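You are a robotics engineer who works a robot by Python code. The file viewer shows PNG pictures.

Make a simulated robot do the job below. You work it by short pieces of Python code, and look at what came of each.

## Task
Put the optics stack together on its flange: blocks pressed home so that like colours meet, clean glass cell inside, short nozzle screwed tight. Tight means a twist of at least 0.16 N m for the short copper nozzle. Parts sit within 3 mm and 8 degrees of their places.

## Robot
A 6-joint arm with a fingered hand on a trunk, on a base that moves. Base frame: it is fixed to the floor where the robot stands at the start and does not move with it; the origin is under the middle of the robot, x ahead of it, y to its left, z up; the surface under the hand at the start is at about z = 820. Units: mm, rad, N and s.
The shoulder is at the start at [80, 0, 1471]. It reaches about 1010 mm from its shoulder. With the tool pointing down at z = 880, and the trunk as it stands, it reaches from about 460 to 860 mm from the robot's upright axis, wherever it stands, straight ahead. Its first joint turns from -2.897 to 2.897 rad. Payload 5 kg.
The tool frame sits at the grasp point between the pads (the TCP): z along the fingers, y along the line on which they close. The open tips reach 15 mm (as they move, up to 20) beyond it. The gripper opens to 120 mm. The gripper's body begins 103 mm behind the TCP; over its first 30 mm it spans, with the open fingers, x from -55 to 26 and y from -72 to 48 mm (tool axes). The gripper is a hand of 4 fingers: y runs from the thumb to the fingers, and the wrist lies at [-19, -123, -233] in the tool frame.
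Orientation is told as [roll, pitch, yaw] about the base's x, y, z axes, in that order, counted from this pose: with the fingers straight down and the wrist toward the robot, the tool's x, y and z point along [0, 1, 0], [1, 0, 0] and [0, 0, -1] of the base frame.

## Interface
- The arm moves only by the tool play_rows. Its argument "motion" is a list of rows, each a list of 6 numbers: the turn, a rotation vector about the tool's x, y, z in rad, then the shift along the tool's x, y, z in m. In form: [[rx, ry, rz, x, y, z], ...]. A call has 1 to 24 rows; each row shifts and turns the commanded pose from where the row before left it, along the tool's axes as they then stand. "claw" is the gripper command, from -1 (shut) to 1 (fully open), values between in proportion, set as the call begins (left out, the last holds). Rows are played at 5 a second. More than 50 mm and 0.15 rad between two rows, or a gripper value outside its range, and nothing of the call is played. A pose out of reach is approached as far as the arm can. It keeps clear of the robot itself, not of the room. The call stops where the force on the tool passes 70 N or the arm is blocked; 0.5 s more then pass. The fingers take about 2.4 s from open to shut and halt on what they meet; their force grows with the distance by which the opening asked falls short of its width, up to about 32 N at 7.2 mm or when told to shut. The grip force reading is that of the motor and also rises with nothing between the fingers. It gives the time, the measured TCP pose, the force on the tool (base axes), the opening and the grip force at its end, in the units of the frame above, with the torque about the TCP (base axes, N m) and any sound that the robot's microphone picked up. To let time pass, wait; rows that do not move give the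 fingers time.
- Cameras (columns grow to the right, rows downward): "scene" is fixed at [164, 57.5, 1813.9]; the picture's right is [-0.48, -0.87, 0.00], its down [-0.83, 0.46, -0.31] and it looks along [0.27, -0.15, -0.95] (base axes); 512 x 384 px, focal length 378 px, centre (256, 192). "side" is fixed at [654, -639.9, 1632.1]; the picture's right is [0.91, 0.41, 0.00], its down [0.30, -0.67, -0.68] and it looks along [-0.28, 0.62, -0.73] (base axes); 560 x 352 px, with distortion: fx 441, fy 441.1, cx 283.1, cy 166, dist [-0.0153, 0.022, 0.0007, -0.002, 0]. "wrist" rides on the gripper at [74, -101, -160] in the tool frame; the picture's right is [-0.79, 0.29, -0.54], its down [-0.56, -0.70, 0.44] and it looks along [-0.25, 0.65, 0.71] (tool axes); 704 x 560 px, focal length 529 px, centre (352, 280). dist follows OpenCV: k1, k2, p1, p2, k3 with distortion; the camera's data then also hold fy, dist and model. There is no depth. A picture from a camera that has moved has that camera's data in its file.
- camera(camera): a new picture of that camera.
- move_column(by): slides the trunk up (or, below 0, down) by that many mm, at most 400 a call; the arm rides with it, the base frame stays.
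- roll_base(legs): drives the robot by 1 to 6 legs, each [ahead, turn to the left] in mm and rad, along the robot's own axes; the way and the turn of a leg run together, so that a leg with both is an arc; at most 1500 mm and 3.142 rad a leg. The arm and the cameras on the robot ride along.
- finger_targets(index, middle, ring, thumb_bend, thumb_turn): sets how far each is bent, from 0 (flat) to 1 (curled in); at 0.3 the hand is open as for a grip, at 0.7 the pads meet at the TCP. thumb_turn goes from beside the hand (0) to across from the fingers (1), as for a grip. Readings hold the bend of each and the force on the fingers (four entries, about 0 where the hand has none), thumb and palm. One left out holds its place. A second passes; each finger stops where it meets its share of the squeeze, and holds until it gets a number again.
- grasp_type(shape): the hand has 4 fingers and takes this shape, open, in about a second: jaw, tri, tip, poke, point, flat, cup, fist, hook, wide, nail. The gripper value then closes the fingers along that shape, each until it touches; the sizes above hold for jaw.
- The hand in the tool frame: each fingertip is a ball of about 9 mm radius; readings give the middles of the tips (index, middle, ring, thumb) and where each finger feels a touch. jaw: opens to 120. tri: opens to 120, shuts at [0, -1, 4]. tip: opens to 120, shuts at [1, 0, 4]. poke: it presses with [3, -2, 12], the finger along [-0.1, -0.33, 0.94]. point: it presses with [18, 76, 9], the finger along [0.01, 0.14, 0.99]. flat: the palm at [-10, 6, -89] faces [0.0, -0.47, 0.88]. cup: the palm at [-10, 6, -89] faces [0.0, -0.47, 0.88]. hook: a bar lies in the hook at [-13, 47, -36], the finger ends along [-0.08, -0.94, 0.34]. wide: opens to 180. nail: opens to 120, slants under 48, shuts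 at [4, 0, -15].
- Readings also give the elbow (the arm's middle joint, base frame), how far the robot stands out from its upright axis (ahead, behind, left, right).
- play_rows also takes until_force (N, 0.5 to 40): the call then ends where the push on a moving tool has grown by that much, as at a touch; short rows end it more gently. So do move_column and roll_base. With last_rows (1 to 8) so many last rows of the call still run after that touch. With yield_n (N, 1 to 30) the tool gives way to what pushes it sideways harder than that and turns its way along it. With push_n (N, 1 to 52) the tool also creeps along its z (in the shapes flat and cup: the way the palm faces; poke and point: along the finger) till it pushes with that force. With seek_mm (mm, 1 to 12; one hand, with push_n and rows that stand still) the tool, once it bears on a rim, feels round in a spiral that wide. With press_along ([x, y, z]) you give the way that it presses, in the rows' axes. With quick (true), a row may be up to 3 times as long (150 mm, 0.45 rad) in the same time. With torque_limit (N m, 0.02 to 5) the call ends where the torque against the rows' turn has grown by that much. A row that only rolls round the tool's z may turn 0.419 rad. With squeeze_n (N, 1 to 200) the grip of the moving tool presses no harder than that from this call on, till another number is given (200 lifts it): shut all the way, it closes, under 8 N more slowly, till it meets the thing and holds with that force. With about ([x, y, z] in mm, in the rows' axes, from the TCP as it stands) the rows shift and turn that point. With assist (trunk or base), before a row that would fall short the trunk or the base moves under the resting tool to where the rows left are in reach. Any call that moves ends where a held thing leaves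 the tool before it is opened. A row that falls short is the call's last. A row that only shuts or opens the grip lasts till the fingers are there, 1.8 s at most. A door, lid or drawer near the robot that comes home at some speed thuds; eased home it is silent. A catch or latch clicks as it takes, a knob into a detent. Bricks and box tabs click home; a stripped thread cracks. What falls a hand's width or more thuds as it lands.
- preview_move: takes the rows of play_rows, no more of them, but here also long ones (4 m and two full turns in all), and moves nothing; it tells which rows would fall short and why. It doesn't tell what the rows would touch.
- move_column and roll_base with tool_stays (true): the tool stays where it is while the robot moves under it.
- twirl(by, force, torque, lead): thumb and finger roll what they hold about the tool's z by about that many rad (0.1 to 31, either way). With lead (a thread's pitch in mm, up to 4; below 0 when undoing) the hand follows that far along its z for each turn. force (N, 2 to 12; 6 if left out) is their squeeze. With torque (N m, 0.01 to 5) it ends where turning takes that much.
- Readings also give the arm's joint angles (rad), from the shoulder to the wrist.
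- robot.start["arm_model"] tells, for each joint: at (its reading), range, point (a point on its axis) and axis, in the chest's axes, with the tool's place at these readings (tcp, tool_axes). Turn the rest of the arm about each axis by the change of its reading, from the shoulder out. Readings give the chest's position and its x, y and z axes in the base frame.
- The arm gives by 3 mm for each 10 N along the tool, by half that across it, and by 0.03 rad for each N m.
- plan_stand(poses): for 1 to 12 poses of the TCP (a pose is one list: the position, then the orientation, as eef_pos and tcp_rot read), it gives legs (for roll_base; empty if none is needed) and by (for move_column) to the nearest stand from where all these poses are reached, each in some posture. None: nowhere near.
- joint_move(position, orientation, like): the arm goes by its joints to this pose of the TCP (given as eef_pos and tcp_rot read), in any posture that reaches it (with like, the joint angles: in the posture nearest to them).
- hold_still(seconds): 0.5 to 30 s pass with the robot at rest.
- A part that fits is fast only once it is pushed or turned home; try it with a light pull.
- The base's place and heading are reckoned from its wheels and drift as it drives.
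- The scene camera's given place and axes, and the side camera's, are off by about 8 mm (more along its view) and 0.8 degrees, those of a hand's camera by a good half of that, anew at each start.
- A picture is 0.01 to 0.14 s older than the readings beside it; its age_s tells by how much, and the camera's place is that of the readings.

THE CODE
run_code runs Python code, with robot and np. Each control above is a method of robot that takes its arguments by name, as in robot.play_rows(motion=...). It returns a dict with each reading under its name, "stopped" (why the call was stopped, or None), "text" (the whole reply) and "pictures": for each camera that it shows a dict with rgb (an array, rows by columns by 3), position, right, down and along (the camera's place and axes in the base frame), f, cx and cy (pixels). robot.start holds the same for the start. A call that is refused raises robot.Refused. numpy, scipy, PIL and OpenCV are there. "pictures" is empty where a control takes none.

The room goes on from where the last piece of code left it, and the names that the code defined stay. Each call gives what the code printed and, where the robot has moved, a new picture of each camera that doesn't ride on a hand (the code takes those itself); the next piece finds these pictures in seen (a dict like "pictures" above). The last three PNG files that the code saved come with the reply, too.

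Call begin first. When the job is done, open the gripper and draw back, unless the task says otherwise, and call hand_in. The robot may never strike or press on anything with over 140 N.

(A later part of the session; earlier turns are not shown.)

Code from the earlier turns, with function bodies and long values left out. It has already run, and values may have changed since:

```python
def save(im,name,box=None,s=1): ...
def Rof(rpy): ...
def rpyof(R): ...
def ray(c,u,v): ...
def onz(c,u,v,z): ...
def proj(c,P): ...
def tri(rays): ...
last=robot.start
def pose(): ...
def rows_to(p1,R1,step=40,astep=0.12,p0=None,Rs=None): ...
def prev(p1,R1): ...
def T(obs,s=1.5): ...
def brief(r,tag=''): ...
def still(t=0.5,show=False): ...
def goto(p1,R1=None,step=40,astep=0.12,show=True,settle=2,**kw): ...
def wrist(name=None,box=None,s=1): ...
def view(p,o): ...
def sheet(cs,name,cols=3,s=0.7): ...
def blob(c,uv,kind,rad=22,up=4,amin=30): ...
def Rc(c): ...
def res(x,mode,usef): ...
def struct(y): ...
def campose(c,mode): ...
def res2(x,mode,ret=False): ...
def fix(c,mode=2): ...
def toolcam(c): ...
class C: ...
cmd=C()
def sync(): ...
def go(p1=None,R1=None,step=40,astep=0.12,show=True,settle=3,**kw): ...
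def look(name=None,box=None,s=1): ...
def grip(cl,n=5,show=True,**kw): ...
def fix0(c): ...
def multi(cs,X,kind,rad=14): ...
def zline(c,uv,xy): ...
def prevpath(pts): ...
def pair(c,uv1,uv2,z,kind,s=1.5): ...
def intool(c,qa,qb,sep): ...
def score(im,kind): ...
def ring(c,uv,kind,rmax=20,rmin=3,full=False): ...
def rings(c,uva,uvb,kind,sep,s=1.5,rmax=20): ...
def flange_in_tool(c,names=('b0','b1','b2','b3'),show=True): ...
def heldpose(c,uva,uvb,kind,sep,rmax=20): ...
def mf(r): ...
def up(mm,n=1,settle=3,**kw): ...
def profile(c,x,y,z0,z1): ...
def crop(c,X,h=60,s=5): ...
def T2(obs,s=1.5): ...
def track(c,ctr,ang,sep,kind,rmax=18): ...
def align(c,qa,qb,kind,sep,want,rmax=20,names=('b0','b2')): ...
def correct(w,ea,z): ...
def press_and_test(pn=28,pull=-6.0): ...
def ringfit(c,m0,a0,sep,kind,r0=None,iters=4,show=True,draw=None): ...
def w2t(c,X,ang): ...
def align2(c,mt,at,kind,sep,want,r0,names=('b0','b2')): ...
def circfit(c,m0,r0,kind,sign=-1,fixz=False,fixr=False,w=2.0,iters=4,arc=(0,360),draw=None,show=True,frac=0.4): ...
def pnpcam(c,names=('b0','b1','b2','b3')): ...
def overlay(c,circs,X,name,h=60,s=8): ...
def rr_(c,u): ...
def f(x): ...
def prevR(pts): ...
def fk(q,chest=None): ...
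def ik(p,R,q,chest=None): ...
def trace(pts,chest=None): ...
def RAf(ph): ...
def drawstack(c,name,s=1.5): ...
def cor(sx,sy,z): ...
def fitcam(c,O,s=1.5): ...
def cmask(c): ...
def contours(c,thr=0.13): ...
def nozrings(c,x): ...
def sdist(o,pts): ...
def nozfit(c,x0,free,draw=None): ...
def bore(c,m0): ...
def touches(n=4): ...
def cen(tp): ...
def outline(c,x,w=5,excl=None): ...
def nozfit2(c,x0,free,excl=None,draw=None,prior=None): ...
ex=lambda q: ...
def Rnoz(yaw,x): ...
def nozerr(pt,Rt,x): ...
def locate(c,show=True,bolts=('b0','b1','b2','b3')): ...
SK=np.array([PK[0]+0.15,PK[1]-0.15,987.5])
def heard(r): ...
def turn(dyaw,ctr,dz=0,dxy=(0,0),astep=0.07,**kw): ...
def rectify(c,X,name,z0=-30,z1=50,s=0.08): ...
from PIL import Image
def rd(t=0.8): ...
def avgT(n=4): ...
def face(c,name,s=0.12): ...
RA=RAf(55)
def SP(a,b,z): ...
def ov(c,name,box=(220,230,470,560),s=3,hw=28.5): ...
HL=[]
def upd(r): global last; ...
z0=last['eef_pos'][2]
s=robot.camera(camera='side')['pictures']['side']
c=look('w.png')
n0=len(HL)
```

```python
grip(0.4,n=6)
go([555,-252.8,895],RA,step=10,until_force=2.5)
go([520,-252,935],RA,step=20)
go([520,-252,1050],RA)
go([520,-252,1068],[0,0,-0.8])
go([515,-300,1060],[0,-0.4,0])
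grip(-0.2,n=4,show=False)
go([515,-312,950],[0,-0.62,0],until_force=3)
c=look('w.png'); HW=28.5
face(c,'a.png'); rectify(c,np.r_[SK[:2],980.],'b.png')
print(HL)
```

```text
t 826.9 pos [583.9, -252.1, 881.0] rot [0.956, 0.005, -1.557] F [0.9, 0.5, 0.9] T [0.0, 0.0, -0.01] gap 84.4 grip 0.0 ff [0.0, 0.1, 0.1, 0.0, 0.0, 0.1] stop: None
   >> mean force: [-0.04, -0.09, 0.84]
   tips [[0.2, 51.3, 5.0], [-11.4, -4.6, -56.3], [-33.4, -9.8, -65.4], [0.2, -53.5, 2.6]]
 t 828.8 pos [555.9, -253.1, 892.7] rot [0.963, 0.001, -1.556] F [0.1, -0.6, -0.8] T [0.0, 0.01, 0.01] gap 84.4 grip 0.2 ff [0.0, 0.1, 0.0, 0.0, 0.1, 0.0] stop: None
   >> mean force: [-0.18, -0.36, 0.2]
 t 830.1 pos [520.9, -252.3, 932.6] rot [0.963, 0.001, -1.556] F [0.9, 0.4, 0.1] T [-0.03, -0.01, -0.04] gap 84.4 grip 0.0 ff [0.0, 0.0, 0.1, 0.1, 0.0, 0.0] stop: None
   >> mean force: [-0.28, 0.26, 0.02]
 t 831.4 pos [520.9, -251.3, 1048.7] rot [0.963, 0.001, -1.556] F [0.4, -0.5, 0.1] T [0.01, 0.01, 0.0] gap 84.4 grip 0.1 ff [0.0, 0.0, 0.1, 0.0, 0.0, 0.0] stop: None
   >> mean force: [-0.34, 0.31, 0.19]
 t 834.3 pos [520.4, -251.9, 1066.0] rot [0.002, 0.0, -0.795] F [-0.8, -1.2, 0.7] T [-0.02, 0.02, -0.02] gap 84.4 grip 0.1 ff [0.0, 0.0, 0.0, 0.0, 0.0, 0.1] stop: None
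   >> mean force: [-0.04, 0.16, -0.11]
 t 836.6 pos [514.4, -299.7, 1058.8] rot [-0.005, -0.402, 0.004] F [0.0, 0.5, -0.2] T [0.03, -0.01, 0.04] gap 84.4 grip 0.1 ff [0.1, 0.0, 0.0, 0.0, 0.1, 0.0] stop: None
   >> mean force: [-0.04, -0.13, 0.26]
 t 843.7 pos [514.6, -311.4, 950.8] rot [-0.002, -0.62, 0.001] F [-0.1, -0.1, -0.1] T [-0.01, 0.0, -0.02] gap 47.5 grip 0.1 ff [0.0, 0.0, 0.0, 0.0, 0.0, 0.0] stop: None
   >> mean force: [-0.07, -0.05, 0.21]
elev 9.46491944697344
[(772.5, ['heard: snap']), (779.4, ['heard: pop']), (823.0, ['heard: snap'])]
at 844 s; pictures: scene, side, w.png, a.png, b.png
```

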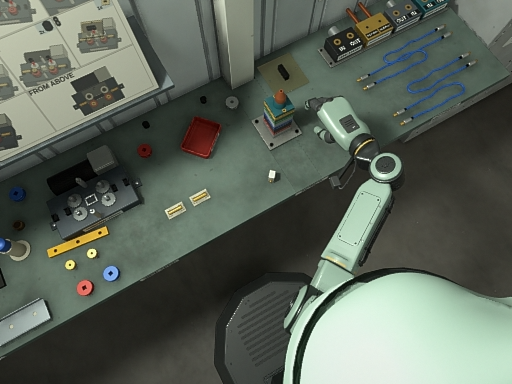

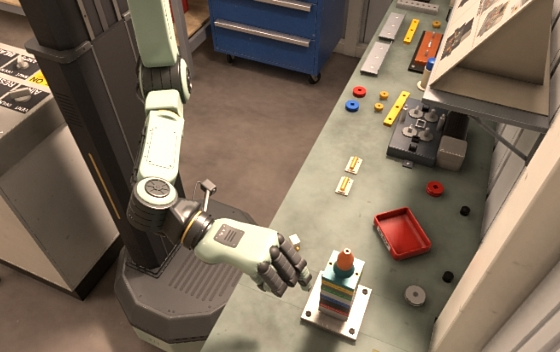

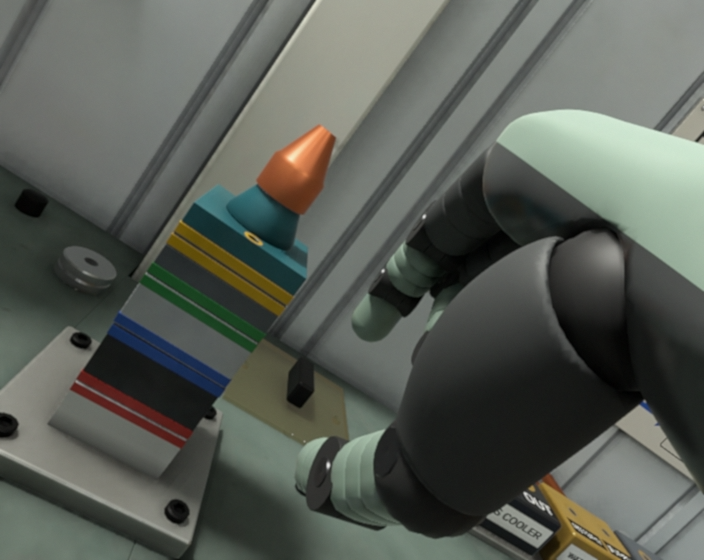

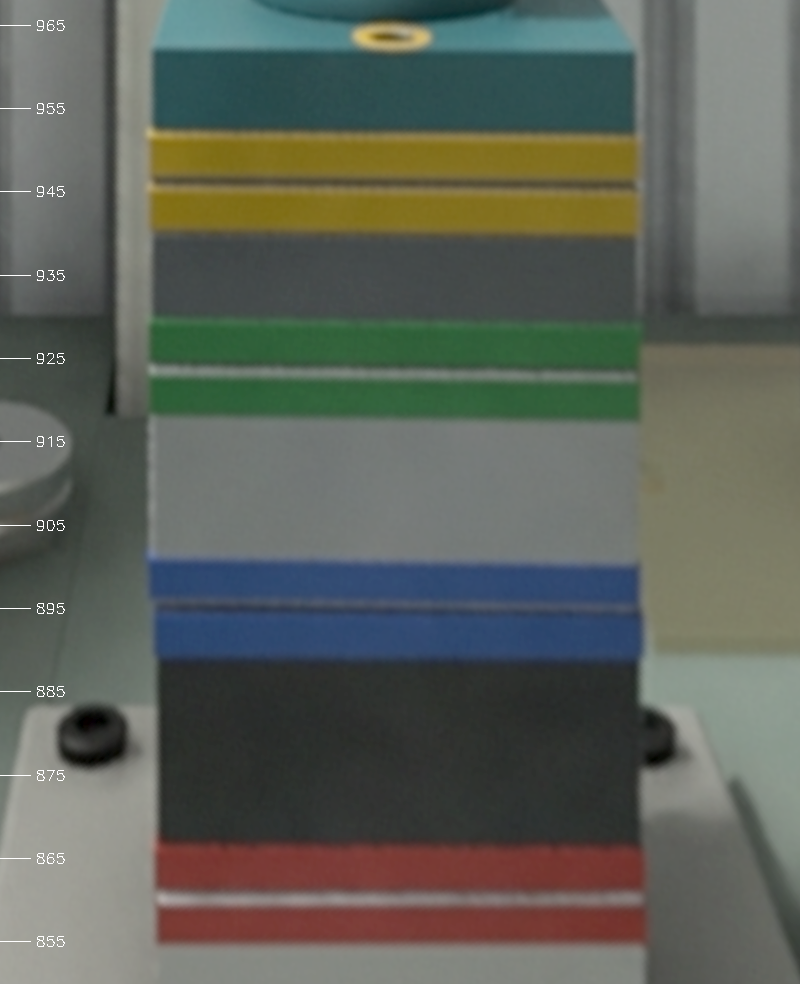

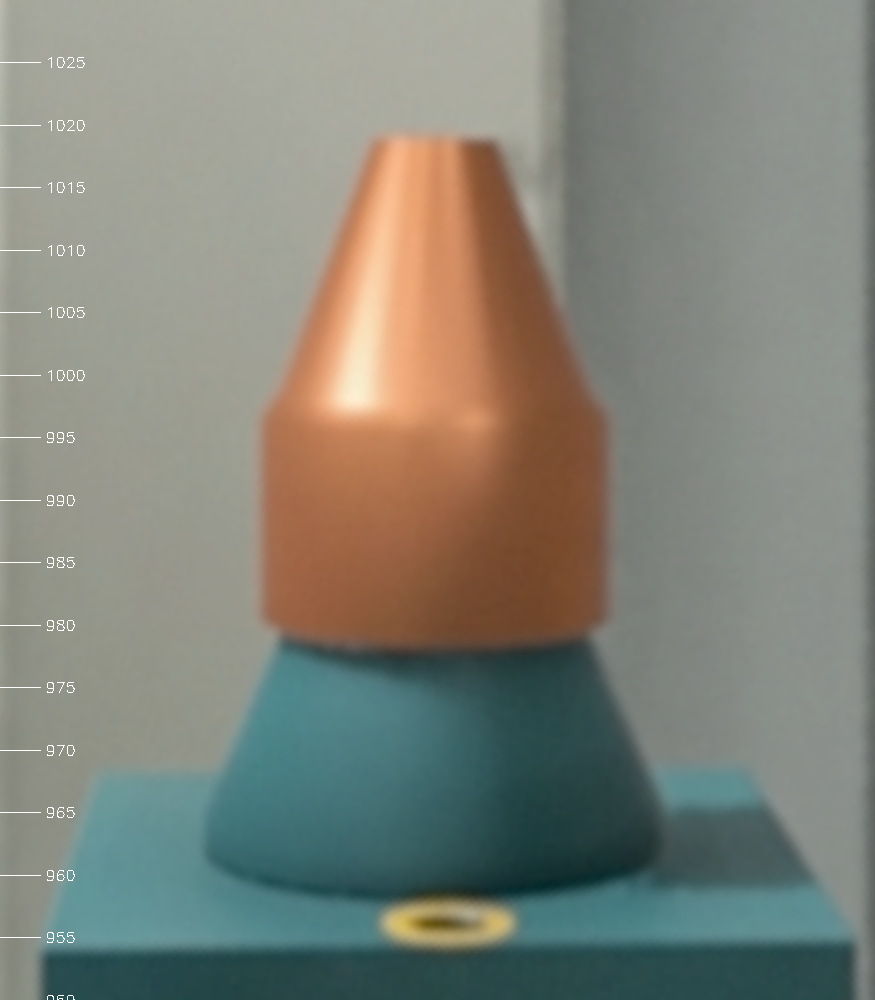

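```python
go([490,-315,1060],[0,-0.4,0])
go([470,-330,1120],[0,-0.2,0])
r=upd(robot.grasp_type(shape='jaw'))
grip(1.0,n=4)
sc=robot.camera(camera='scene')['pictures']['scene']; sd=robot.camera(camera='side')['pictures']['side']
st=robot.start['pictures']
Image.fromarray(np.hstack([st['scene']['rgb'],sc['rgb']])).resize((1740,652),Image.BICUBIC).save('a.png')
Image.fromarray(np.hstack([st['side']['rgb'][:,240:],sd['rgb'][:,240:]])).resize((1600,880),Image.BICUBIC).save('b.png')
print(HL)
```

```text
t 845.5 pos [489.9, -313.5, 1060.8] rot [-0.002, -0.403, 0.002] F [0.3, -0.6, 0.0] T [0.01, -0.01, -0.01] gap 47.5 grip 0.1 ff [0.0, 0.0, 0.0, 0.0, 0.0, 0.1] stop: None
   >> mean force: [-0.3, -0.06, 0.46]
 t 846.8 pos [471.1, -331.3, 1120.1] rot [-0.003, -0.206, 0.0] F [0.7, 0.3, -1.2] T [0.04, 0.0, 0.02] gap 47.5 grip 0.0 ff [0.1, 0.0, 0.0, 0.0, 0.1, 0.1] stop: None
   >> mean force: [-0.44, -0.03, 0.27]
 t 848.9 pos [470.9, -330.9, 1120.2] rot [-0.003, -0.206, 0.0] F [-0.5, 0.6, -0.6] T [0.0, -0.03, 0.0] gap 115.2 grip 0.0 ff [0.1, 0.0, 0.1, 0.0, 0.0, 0.0] stop: None
   >> mean force: [0.0, -0.15, -0.01]
   tips [[7.1, 69.0, 4.0], [-14.5, 69.2, 4.0], [-35.9, 69.3, -0.3], [0.7, -69.6, 2.6]]
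[(772.5, ['heard: snap']), (779.4, ['heard: pop']), (823.0, ['heard: snap'])]
at 849 s; pictures: scene, side, a.png, b.png
```

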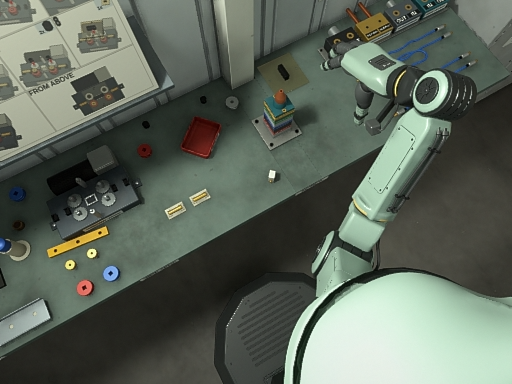

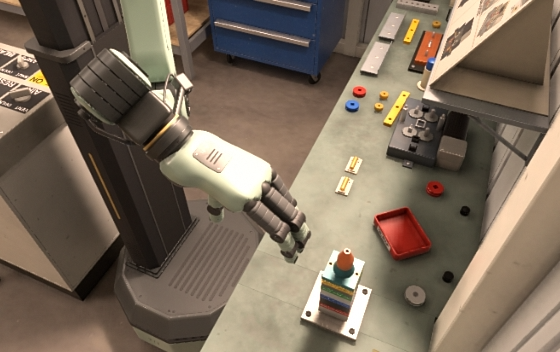

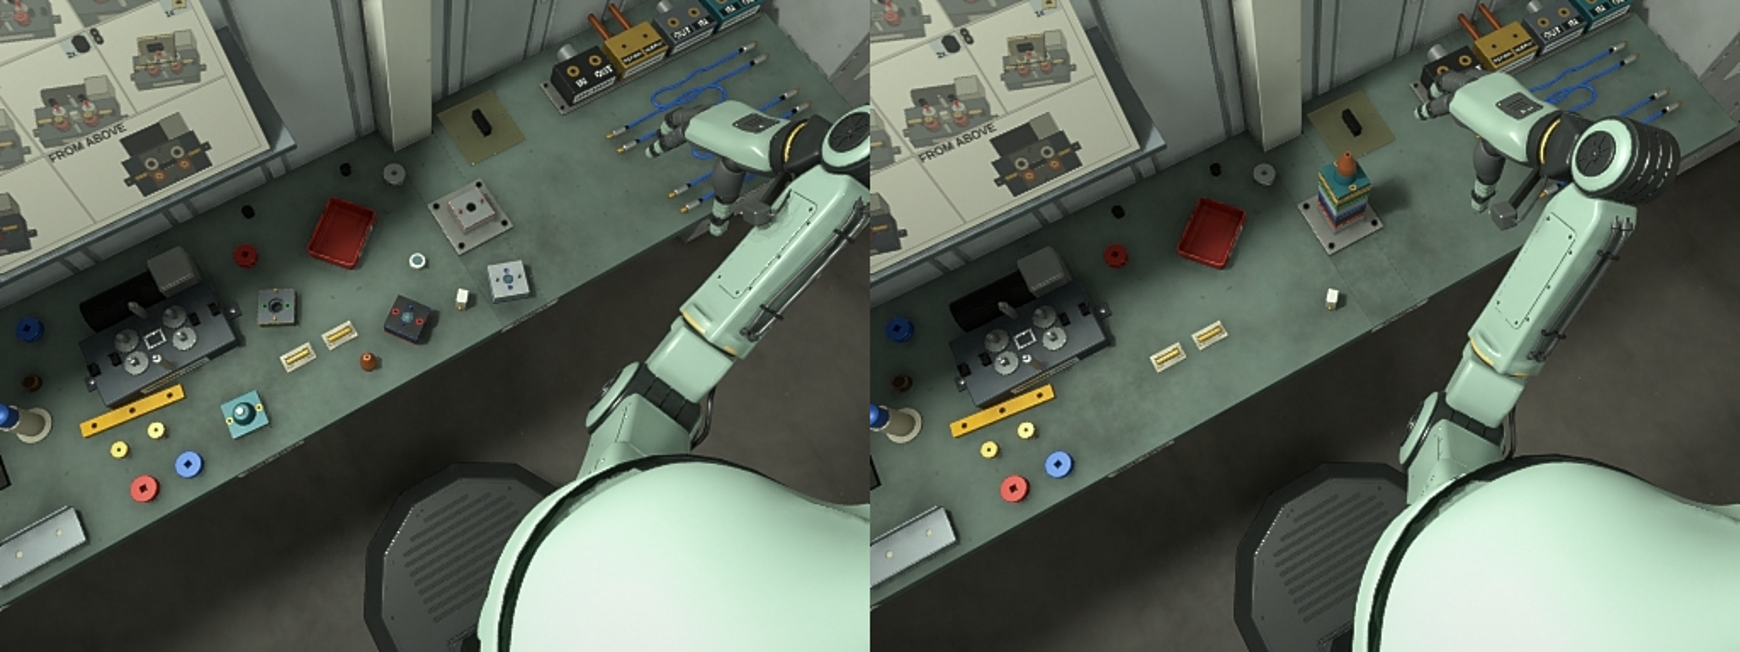

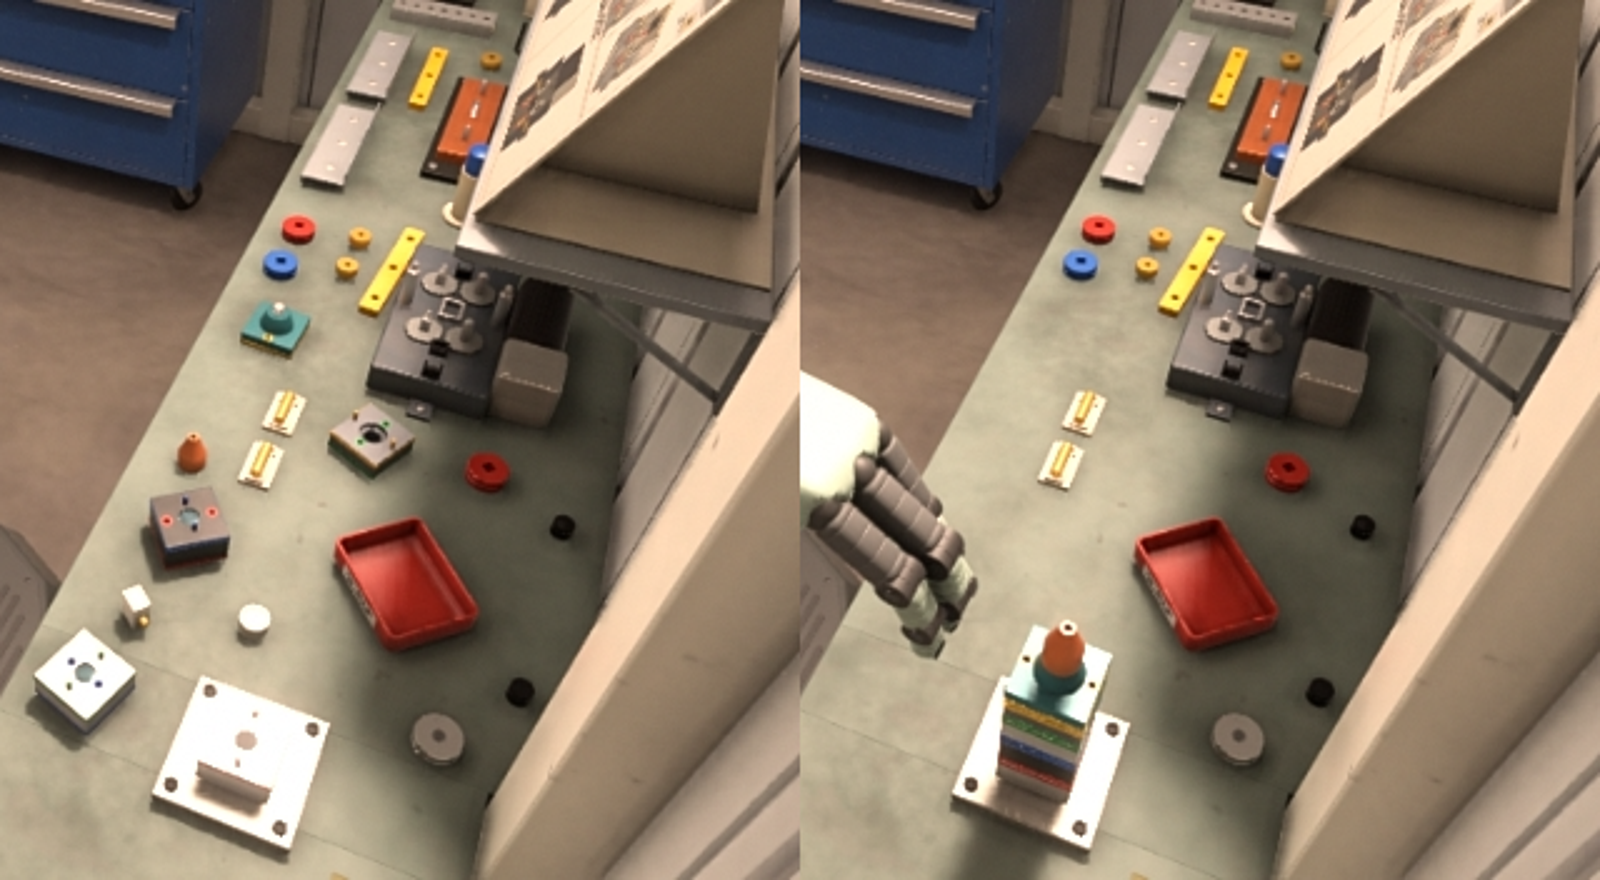

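Request:
hand_in()

```text
Handed in.
```

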